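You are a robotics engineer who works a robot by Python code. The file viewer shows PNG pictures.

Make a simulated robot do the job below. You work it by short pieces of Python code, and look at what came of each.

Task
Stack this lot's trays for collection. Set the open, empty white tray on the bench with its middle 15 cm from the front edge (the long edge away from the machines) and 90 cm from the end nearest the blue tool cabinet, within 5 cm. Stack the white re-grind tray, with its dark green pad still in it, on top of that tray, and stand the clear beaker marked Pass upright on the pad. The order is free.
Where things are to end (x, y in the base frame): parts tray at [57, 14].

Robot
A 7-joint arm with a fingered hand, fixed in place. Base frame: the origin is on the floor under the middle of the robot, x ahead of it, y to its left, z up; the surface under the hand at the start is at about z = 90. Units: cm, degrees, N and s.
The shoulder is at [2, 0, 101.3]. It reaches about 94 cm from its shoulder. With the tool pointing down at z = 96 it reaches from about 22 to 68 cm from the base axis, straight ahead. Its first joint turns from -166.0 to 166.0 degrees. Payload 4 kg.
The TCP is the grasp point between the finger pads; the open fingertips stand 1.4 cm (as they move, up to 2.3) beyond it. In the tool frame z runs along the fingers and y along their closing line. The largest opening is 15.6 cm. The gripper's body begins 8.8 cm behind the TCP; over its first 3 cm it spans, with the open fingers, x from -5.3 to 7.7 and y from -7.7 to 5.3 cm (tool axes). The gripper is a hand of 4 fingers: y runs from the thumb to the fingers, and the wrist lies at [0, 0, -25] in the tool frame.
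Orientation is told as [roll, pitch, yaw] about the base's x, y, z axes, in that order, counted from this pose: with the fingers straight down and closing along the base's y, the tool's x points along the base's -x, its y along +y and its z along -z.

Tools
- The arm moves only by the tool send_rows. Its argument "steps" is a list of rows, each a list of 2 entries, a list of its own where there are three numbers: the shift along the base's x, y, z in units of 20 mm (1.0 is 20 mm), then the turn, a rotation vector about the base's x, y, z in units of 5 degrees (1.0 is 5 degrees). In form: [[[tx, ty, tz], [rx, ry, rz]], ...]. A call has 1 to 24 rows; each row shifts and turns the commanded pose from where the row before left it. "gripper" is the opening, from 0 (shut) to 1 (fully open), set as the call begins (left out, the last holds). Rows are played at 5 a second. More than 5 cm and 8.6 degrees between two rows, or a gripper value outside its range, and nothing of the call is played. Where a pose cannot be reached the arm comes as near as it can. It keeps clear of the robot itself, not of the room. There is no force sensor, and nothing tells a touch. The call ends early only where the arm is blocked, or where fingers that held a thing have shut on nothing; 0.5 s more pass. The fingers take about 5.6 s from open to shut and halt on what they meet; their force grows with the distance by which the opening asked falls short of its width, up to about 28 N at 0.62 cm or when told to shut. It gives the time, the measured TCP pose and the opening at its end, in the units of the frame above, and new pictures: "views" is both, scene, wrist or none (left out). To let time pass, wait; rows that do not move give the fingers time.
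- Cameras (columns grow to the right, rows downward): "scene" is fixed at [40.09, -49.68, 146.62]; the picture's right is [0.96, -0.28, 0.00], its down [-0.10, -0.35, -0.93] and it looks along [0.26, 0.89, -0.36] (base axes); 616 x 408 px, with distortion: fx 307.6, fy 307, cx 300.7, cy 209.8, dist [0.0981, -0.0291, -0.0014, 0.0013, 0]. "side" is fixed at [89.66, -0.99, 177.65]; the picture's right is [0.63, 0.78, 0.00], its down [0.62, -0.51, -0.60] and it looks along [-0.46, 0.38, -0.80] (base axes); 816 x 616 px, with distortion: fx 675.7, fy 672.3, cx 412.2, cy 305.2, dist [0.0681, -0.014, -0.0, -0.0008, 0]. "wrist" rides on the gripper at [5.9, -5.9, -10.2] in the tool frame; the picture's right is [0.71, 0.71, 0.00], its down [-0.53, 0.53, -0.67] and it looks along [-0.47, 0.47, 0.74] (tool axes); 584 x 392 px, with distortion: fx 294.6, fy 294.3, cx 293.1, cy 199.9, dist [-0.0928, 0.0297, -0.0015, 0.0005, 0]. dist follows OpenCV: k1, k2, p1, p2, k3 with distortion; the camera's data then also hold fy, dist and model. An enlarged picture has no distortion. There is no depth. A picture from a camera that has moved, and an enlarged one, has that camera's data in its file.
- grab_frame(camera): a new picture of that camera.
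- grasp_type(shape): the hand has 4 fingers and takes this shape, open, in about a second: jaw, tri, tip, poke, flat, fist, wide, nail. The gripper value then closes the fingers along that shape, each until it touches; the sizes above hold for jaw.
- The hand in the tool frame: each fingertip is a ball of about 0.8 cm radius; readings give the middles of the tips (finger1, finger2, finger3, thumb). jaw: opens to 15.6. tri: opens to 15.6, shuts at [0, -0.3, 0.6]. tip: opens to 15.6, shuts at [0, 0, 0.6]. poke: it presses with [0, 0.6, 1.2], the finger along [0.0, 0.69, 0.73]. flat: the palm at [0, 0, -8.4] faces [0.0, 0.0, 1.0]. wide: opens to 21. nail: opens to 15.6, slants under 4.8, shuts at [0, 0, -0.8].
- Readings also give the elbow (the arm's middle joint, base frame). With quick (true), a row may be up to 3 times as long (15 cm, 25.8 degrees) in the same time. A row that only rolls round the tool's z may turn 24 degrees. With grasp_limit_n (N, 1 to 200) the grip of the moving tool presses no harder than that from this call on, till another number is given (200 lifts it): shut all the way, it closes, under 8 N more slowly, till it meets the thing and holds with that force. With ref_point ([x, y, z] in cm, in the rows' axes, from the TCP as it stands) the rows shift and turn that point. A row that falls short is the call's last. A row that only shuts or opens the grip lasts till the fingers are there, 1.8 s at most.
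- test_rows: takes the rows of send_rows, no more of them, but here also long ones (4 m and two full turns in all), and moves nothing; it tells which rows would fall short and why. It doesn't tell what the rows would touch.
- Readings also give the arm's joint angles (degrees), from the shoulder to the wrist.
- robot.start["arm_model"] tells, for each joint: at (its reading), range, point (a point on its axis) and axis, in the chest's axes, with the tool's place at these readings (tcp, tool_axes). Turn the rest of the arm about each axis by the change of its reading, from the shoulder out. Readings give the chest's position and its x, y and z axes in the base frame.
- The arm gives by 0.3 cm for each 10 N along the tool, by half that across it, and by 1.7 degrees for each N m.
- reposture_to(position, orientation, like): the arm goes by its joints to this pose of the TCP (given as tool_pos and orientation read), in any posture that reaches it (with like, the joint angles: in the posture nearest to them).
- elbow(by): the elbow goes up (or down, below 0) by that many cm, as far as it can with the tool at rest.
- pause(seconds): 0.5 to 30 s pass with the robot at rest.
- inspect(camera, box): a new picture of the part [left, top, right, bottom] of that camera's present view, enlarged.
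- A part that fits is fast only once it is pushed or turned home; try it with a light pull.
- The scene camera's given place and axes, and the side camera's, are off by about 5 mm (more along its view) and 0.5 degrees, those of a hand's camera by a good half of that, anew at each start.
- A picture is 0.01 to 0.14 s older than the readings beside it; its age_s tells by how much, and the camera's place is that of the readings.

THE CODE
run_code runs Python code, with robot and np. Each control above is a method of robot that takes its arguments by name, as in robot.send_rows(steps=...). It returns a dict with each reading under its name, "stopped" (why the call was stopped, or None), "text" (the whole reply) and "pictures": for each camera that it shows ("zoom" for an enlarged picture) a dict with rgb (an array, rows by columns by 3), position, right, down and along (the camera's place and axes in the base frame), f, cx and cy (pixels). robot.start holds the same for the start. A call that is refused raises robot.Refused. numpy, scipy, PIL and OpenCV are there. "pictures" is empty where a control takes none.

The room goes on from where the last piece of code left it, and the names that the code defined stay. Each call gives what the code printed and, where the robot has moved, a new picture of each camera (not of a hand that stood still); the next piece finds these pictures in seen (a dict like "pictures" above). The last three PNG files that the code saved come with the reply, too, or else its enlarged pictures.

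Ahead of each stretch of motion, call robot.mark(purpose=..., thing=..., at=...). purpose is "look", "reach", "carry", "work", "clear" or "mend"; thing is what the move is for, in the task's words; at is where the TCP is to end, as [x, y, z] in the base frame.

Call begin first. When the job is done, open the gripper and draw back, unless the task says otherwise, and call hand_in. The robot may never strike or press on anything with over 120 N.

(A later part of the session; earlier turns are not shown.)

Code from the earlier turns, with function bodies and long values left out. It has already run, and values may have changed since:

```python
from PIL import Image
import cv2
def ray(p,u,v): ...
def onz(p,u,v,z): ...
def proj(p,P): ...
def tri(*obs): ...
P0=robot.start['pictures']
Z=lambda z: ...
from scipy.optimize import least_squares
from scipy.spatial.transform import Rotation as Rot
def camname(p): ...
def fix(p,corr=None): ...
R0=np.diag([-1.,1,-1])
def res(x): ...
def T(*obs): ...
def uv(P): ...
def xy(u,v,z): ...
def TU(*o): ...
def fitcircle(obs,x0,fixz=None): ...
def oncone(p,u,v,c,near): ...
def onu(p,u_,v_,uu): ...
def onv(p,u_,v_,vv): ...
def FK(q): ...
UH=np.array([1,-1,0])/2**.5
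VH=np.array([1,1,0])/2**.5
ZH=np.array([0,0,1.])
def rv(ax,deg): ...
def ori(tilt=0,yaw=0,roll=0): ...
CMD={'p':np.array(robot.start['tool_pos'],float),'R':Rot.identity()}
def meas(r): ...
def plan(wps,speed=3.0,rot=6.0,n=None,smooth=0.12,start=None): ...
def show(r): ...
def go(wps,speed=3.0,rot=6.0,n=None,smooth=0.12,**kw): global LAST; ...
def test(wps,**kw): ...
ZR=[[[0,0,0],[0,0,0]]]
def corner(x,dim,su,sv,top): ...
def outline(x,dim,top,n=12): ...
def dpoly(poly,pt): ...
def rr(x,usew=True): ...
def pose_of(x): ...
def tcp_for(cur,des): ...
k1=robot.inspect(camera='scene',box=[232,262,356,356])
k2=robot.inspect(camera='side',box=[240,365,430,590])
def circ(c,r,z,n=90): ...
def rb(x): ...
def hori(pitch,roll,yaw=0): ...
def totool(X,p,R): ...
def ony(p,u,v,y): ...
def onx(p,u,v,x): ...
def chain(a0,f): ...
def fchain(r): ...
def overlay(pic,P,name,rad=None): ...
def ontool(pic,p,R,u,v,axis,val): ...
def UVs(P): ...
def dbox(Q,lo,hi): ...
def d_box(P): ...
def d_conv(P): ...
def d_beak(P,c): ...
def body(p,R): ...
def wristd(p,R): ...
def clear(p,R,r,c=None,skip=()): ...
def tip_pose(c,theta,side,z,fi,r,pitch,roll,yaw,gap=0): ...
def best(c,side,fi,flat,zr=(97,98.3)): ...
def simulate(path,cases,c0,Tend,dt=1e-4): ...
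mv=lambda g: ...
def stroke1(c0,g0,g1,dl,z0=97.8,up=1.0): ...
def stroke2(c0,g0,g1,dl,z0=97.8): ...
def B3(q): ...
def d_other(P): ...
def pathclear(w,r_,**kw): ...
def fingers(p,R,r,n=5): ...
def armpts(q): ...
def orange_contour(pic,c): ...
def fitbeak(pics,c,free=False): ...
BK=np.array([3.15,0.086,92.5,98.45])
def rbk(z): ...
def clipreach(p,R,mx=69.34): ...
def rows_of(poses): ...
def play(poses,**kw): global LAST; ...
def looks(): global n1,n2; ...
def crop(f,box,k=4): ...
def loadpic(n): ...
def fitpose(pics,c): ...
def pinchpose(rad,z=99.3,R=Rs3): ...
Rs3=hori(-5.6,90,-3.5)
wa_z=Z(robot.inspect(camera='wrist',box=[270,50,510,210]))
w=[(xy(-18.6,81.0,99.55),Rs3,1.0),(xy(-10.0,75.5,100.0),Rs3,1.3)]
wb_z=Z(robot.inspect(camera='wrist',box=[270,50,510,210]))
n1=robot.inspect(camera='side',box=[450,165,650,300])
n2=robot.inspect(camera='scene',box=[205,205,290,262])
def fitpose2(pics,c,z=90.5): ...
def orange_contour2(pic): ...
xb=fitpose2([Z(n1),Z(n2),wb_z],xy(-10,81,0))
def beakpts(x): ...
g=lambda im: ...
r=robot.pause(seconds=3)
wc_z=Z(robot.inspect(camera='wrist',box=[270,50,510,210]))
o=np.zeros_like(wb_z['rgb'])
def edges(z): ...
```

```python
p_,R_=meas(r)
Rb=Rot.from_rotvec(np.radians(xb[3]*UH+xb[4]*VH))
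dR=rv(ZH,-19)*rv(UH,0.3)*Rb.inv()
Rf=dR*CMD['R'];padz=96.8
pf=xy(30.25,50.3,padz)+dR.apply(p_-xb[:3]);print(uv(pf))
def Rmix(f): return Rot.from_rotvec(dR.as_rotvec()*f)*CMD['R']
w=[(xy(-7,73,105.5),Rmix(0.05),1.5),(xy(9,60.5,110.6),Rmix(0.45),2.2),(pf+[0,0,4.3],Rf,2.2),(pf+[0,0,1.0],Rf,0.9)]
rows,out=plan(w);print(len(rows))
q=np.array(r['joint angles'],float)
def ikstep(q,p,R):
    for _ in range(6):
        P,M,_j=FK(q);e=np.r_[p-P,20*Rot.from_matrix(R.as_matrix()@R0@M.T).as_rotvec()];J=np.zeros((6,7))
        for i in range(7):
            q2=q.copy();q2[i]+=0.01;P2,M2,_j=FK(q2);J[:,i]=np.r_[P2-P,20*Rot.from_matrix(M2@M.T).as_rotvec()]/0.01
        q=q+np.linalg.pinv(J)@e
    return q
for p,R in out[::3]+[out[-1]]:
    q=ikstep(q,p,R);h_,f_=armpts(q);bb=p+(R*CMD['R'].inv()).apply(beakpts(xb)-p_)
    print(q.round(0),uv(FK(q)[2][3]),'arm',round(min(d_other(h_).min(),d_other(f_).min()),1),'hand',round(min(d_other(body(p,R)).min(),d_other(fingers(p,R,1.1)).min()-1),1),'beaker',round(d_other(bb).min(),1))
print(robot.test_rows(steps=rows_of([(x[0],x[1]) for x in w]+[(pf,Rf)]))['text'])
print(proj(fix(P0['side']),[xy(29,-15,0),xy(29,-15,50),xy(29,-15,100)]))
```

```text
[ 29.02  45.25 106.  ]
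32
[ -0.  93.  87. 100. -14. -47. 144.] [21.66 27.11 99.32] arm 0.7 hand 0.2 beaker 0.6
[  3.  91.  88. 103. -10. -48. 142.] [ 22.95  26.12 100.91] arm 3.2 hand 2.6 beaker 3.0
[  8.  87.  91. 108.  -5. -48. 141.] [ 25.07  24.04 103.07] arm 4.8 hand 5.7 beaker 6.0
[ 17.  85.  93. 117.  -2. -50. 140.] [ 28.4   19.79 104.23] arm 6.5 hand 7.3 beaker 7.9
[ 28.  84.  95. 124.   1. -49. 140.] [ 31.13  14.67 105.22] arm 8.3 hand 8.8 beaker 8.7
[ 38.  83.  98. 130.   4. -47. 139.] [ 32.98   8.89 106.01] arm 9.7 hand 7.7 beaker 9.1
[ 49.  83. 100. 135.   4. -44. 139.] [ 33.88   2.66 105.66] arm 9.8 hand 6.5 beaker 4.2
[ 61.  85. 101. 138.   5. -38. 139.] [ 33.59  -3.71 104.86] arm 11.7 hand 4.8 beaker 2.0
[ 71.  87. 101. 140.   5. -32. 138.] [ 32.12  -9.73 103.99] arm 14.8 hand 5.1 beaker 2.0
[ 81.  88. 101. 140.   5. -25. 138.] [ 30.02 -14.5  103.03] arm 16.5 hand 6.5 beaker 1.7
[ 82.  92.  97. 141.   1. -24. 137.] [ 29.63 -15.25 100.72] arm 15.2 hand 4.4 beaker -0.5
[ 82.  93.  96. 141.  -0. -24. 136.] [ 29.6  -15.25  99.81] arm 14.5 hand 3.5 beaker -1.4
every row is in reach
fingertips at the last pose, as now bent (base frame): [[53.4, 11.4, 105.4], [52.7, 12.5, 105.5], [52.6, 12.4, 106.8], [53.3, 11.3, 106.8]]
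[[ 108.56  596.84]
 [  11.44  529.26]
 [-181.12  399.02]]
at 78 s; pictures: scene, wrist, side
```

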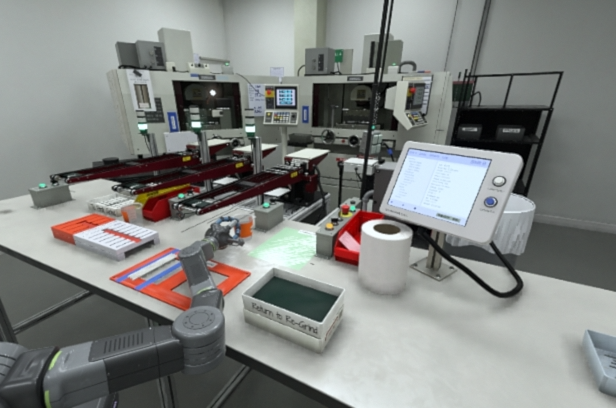

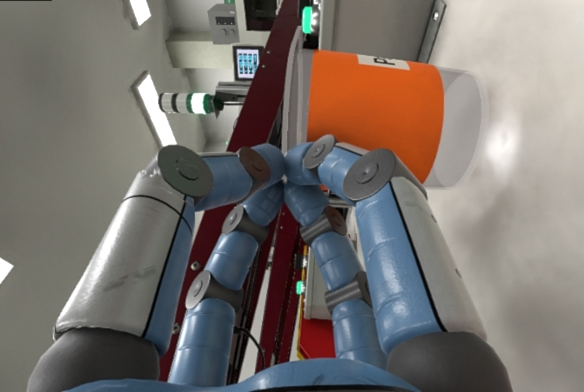

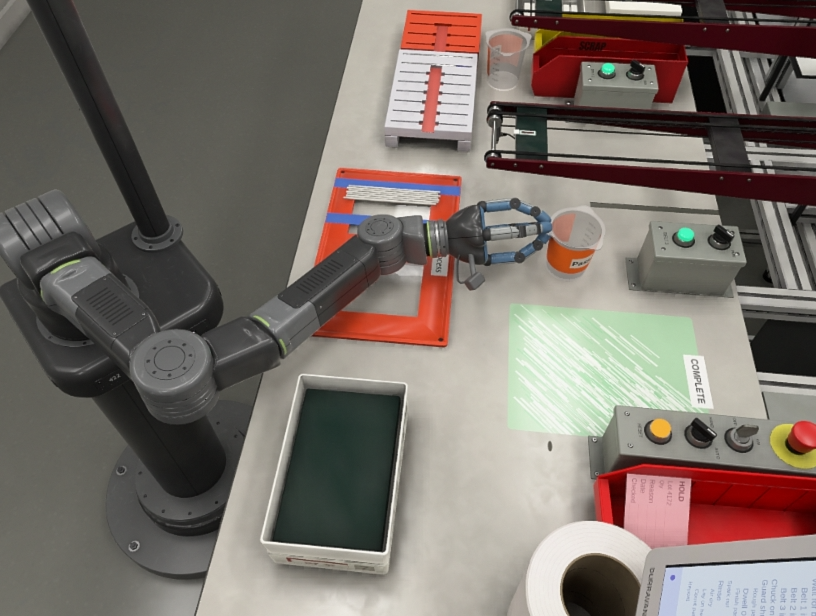

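```python
robot.mark(purpose='carry',thing='clear beaker marked Pass',at=list(map(float,pf)))
r=go(w[:3],n=24)
if not r['stopped']:
    r=go([(pf+[0,0,1.0],Rf)],n=5,views='both')
wd_z=Z(robot.inspect(camera='wrist',box=[270,30,550,220]))
n1=robot.inspect(camera='side',box=[235,365,425,575]);n2=robot.inspect(camera='scene',box=[228,240,368,356])
```

```text
t 83.3 pos [ 52.47  11.6  110.37] uv [ 28.9   45.3  110.37] ori [-100.0, -45.4, 132.0] w 0.5 stopped None
  err [-0.05  0.12  0.07] [ 0.   -0.07  0.  ] q [82.1, 88.0, 100.9, 140.2, 4.5, -23.8, 138.4] elbow [10.4, -31.84, 103.15]
  tips [[1.0, 0.0, 0.61], [-0.03, 0.88, 0.62], [-0.85, -0.01, 0.6], [0.03, -0.95, 0.61]]
t 84.6 pos [ 52.57  11.61 107.07] uv [ 28.96  45.38 107.07] ori [-100.0, -45.4, 132.0] w 0.51 stopped None
  err [0.05 0.13 0.07] [ 0.   -0.07  0.  ] q [81.8, 93.6, 95.9, 140.8, -0.6, -23.9, 135.8] elbow [10.37, -31.64, 99.88]
  tips [[1.0, 0.0, 0.61], [-0.03, 0.88, 0.62], [-0.85, -0.01, 0.6], [0.03, -0.95, 0.61]]
at 85 s; pictures: scene, wrist, side, 176_zoom.png, 177_zoom.png, 178_zoom.png
```

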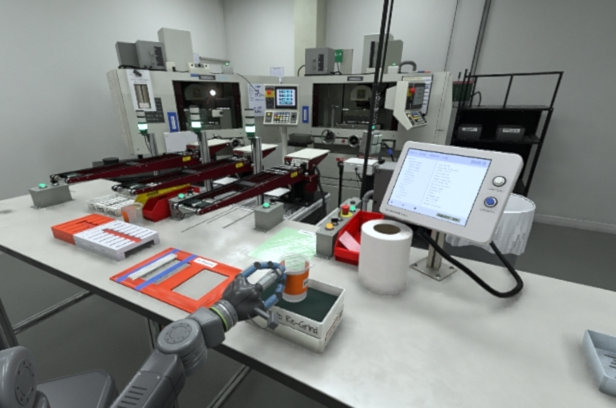

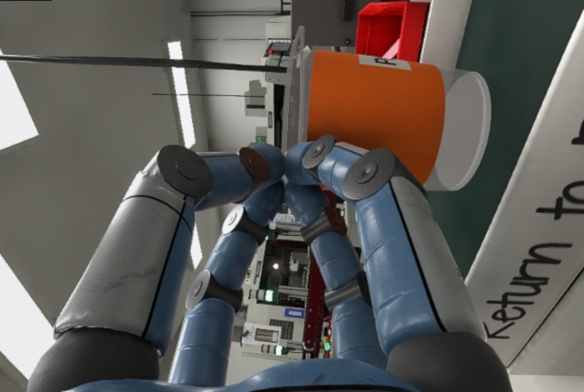

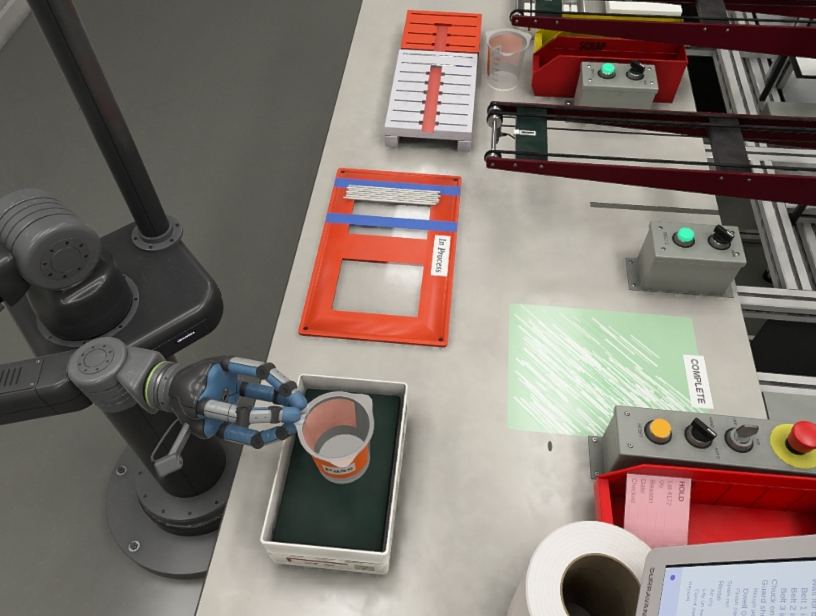

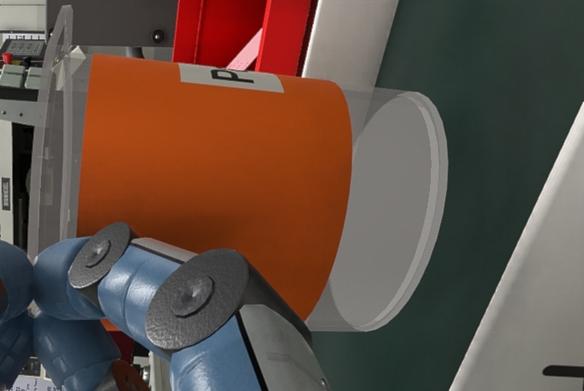

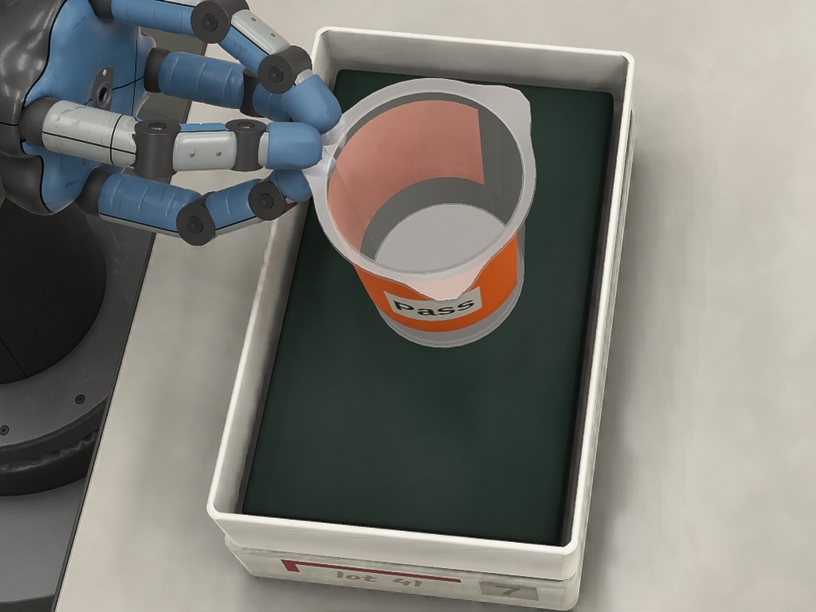

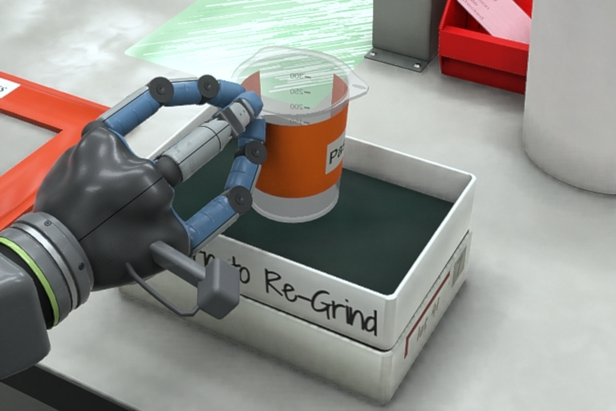

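```python
pc=TU((Z(n1),561,546),(Z(n2),453,203));print('pad corner',pc,'rim',TU((Z(n1),577,551),(Z(n2),476,176)))
print('pad far-left',TU((Z(k2),586,87),(Z(k1),211,76)))
bb=fitcircle([(Z(n1),[(385,325),(410,342),(445,348),(490,335),(520,300)]),(Z(n2),[(252,203),(270,219),(295,223),(325,216),(338,200)]),(wd_z,[(425,97),(443,130),(447,180),(428,255),(395,312),(365,331)])],[57,14,97.8,3.15]);print('base',bb,uv(bb[0][:3]))
```

```text
pad corner (array([40.22, 56.89, 96.48]), array([68.67, 11.79, 96.48]), [0.28, 0.28]) rim (array([41.29, 57.74, 98.78]), array([70.02, 11.63, 98.78]), [0.01, 0.01])
pad far-left (array([19.38, 56.62, 95.49]), array([53.74, 26.33, 95.49]), [0.01, 0.01])
base (array([57.25, 14.43, 98.18,  3.31]), np.float64(0.30673173307326307)) [30.28 50.69 98.18]
at 85 s; pictures: none, as the robot has not moved
```

```python
r=go([(CMD['p']-[0,0,1.17],Rf)],n=4)
robot.mark(purpose='clear',thing='clear beaker marked Pass',at=list(map(float,xy(30,39.5,119))))
r=robot.send_rows(steps=ZR,gripper=0.25,views='both');LAST=r;show(r)
n1=robot.inspect(camera='side',box=[235,365,425,575]);n2=robot.inspect(camera='scene',box=[228,240,368,356])
hd=Rf.apply([0,0,-1]);hd[2]=0;hd/=np.linalg.norm(hd)
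w=[(CMD['p']-hd*2.6+UH*0.3,Rf,0.9),(xy(30,39.5,119),Rf,2.2)]
test(w)
```

```text
t 85.9 pos [ 52.58  11.62 105.91] uv [ 28.96  45.4  105.91] ori [-100.3, -45.3, 132.2] w 0.51 stopped None
  err [0.06 0.14 0.08] [ 0.07 -0.3  -0.01] q [82.0, 95.5, 94.1, 141.0, -2.3, -23.8, 134.8] elbow [10.06, -31.44, 98.32]
  tips [[1.0, 0.0, 0.61], [-0.03, 0.88, 0.62], [-0.88, -0.1, 0.64], [0.03, -0.95, 0.61]]
t 87.4 pos [ 52.59  11.61 105.9 ] uv [ 28.98  45.4  105.9 ] ori [-100.1, -45.4, 132.1] w 3.89 stopped None
  err [0.07 0.13 0.07] [ 0.05 -0.13  0.03] q [82.0, 95.5, 94.1, 141.0, -2.3, -23.8, 134.9] elbow [10.35, -31.5, 98.57]
  tips [[2.69, -0.05, 0.53], [-0.03, 2.76, 0.63], [-2.71, 0.01, 0.57], [0.03, -2.81, 0.62]]
12 every row is in reach
fingertips at the last pose, as now bent (base frame): [[50.9, 5.8, 117.2], [48.7, 8.9, 117.3], [48.3, 8.6, 121.1], [50.6, 5.4, 121.1]]
at 87 s; pictures: scene, wrist, side, 182_zoom.png, 183_zoom.png
```

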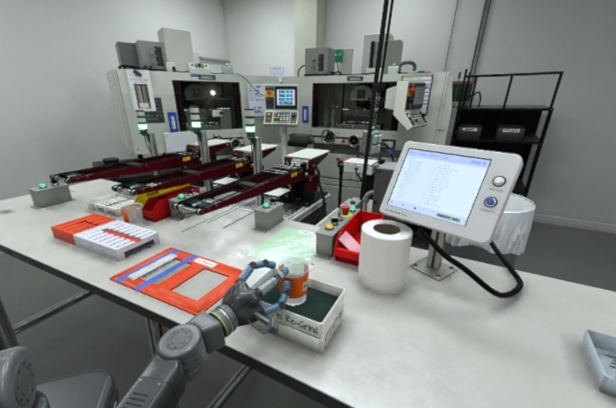

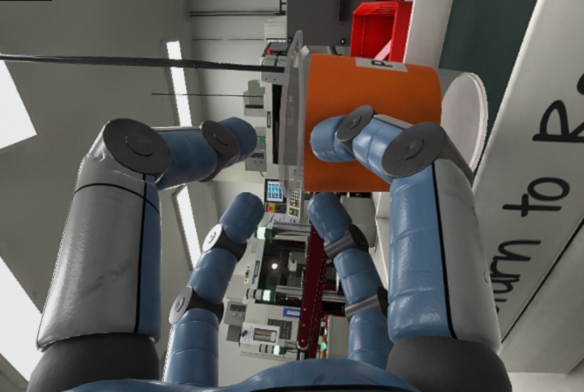

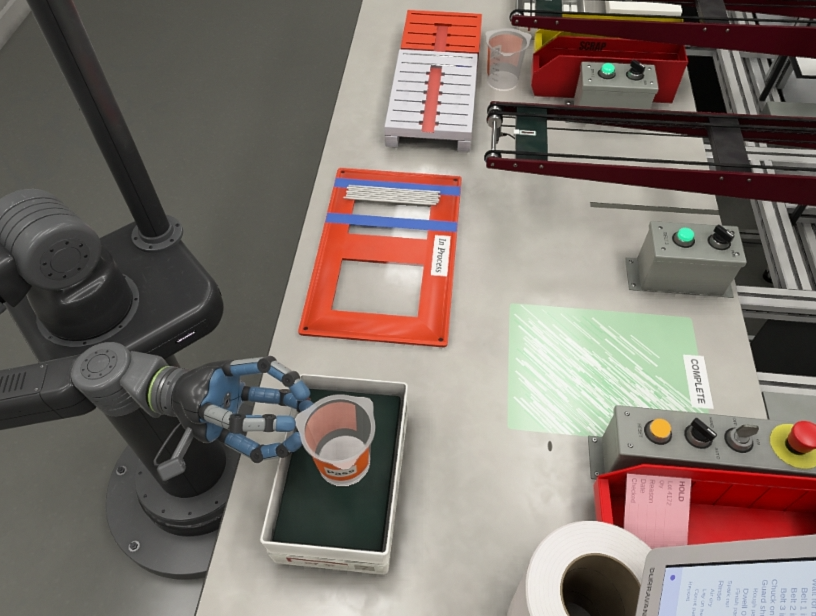

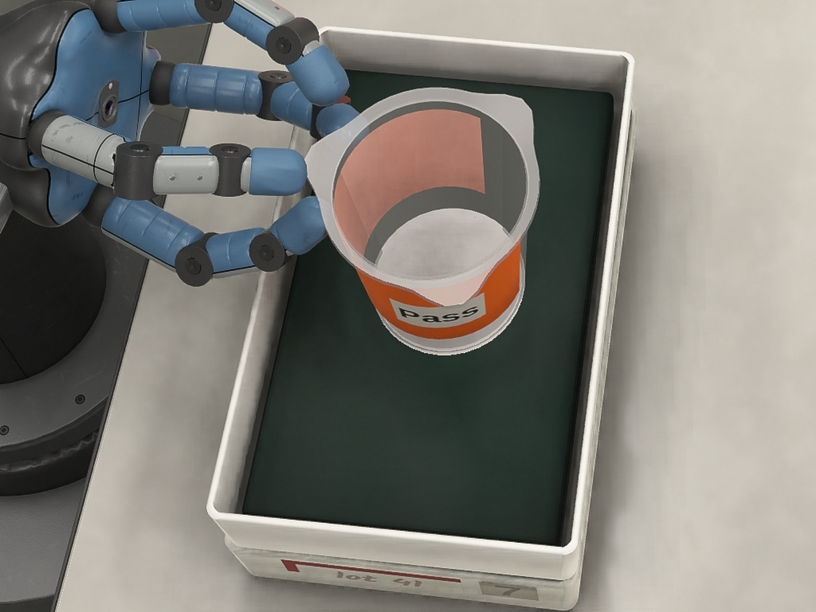

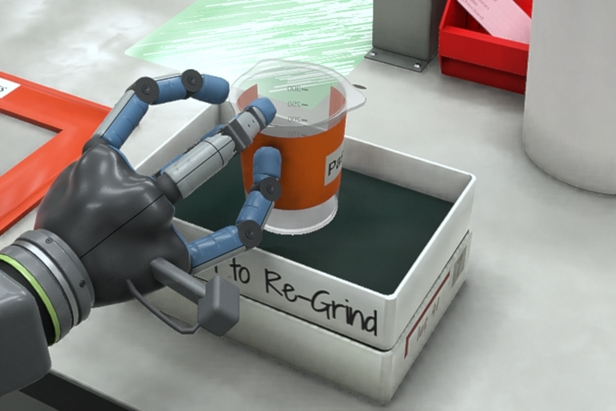

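```python
r=go(w,n=16,gripper=1.0,views='both')
n1=robot.inspect(camera='side',box=[235,365,425,575]);n2=robot.inspect(camera='scene',box=[228,240,368,356])
xf=fitpose2([Z(n1),Z(n2)],[57.2,14.3],96.8)
now=robot.grab_frame(camera='side')['pictures']['side']['rgb']
d=np.abs(now.astype(int)-P0['side']['rgb'].astype(int)).max(2)
Image.fromarray(np.clip(d*4,0,255).astype(np.uint8)).save('diff.png');Image.fromarray(Z(n1)['rgb']).save('o1.png');Image.fromarray(Z(n2)['rgb']).save('o2.png')
```

```text
t 91.2 pos [ 49.11   6.88 119.1 ] uv [ 29.86  39.59 119.1 ] ori [-100.1, -45.4, 132.0] w 15.47 stopped None
  err [-0.03  0.16  0.1 ] [ 0.05 -0.13 -0.07] q [97.1, 75.7, 115.7, 138.9, 18.9, -11.7, 144.5] elbow [1.51, -31.02, 111.09]
  tips [[8.55, 0.07, 0.6], [0.0, 8.73, 0.56], [-8.63, 0.0, 0.6], [0.03, -8.58, 0.62]]
base [29.92 50.52 96.61] tilt about u,v [-1.52  1.4 ] 0.6
at 91 s; pictures: scene, wrist, side, diff.png, o1.png, o2.png
```

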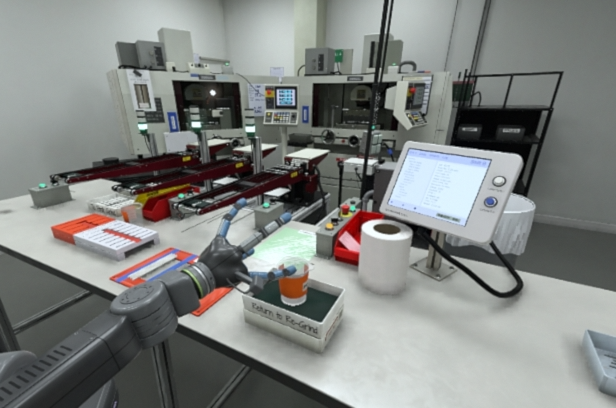

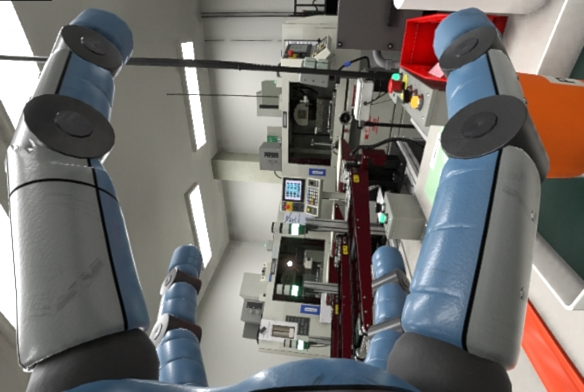

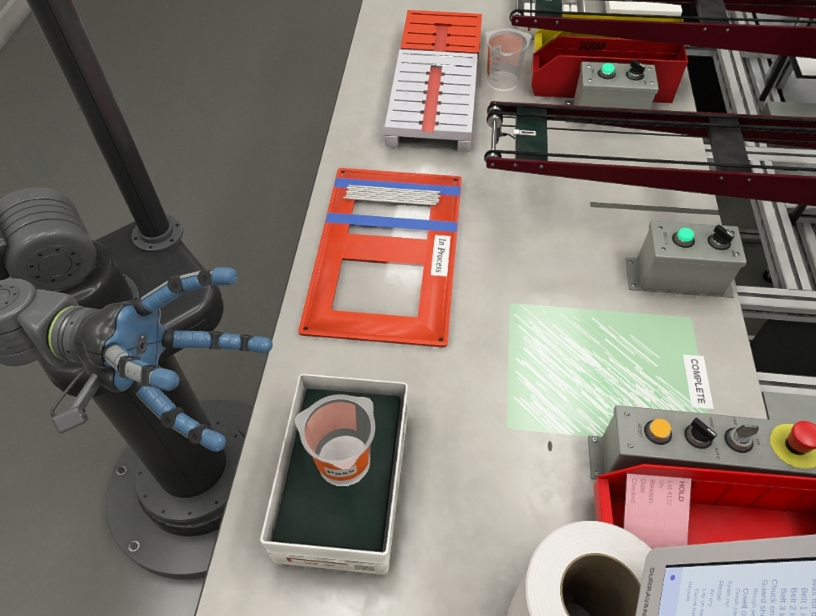

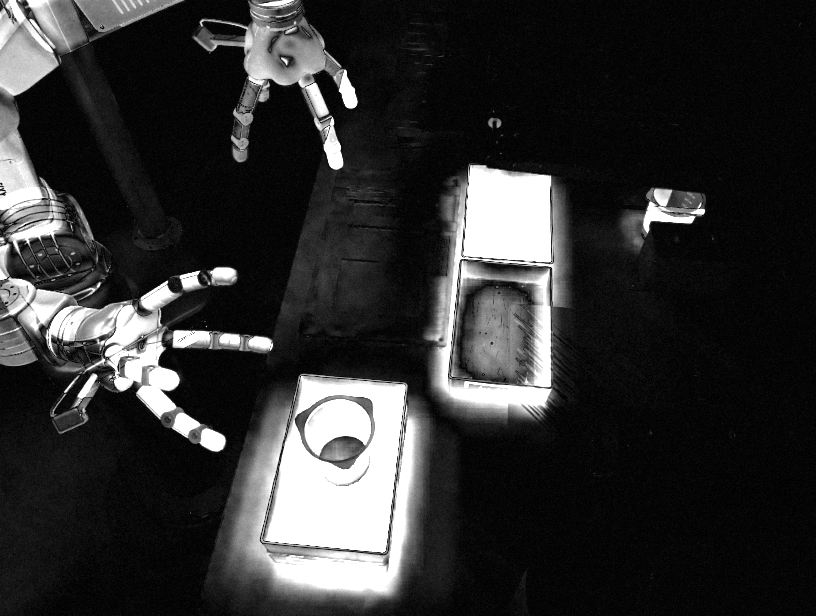

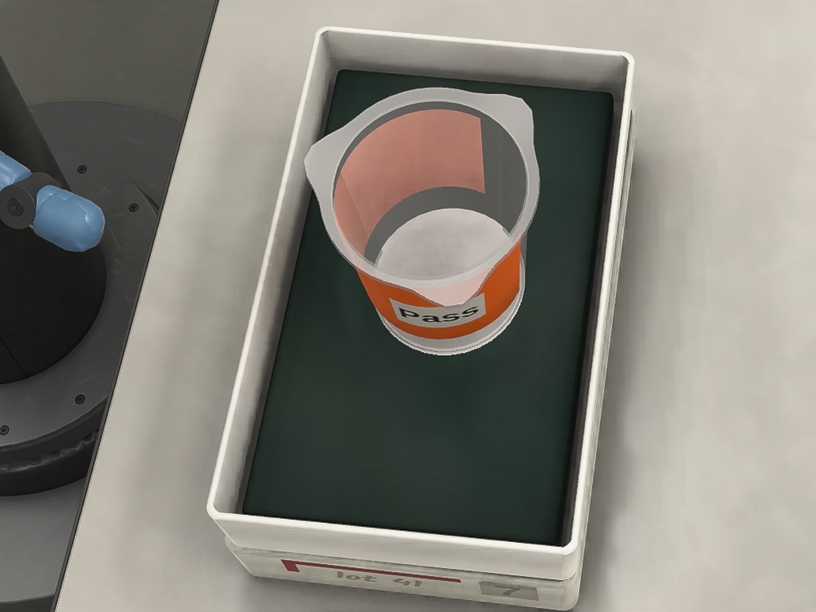

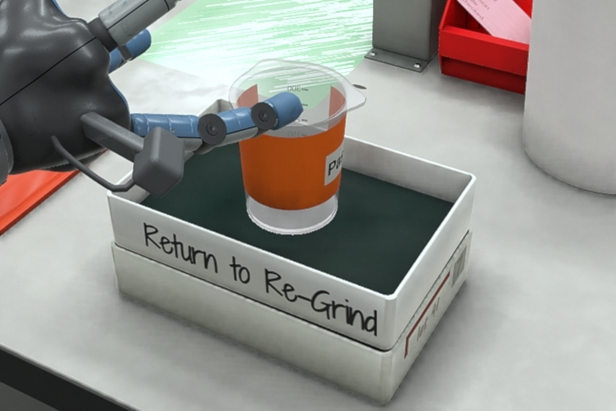

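Request:
hand_in()

```text
Handed in.
```

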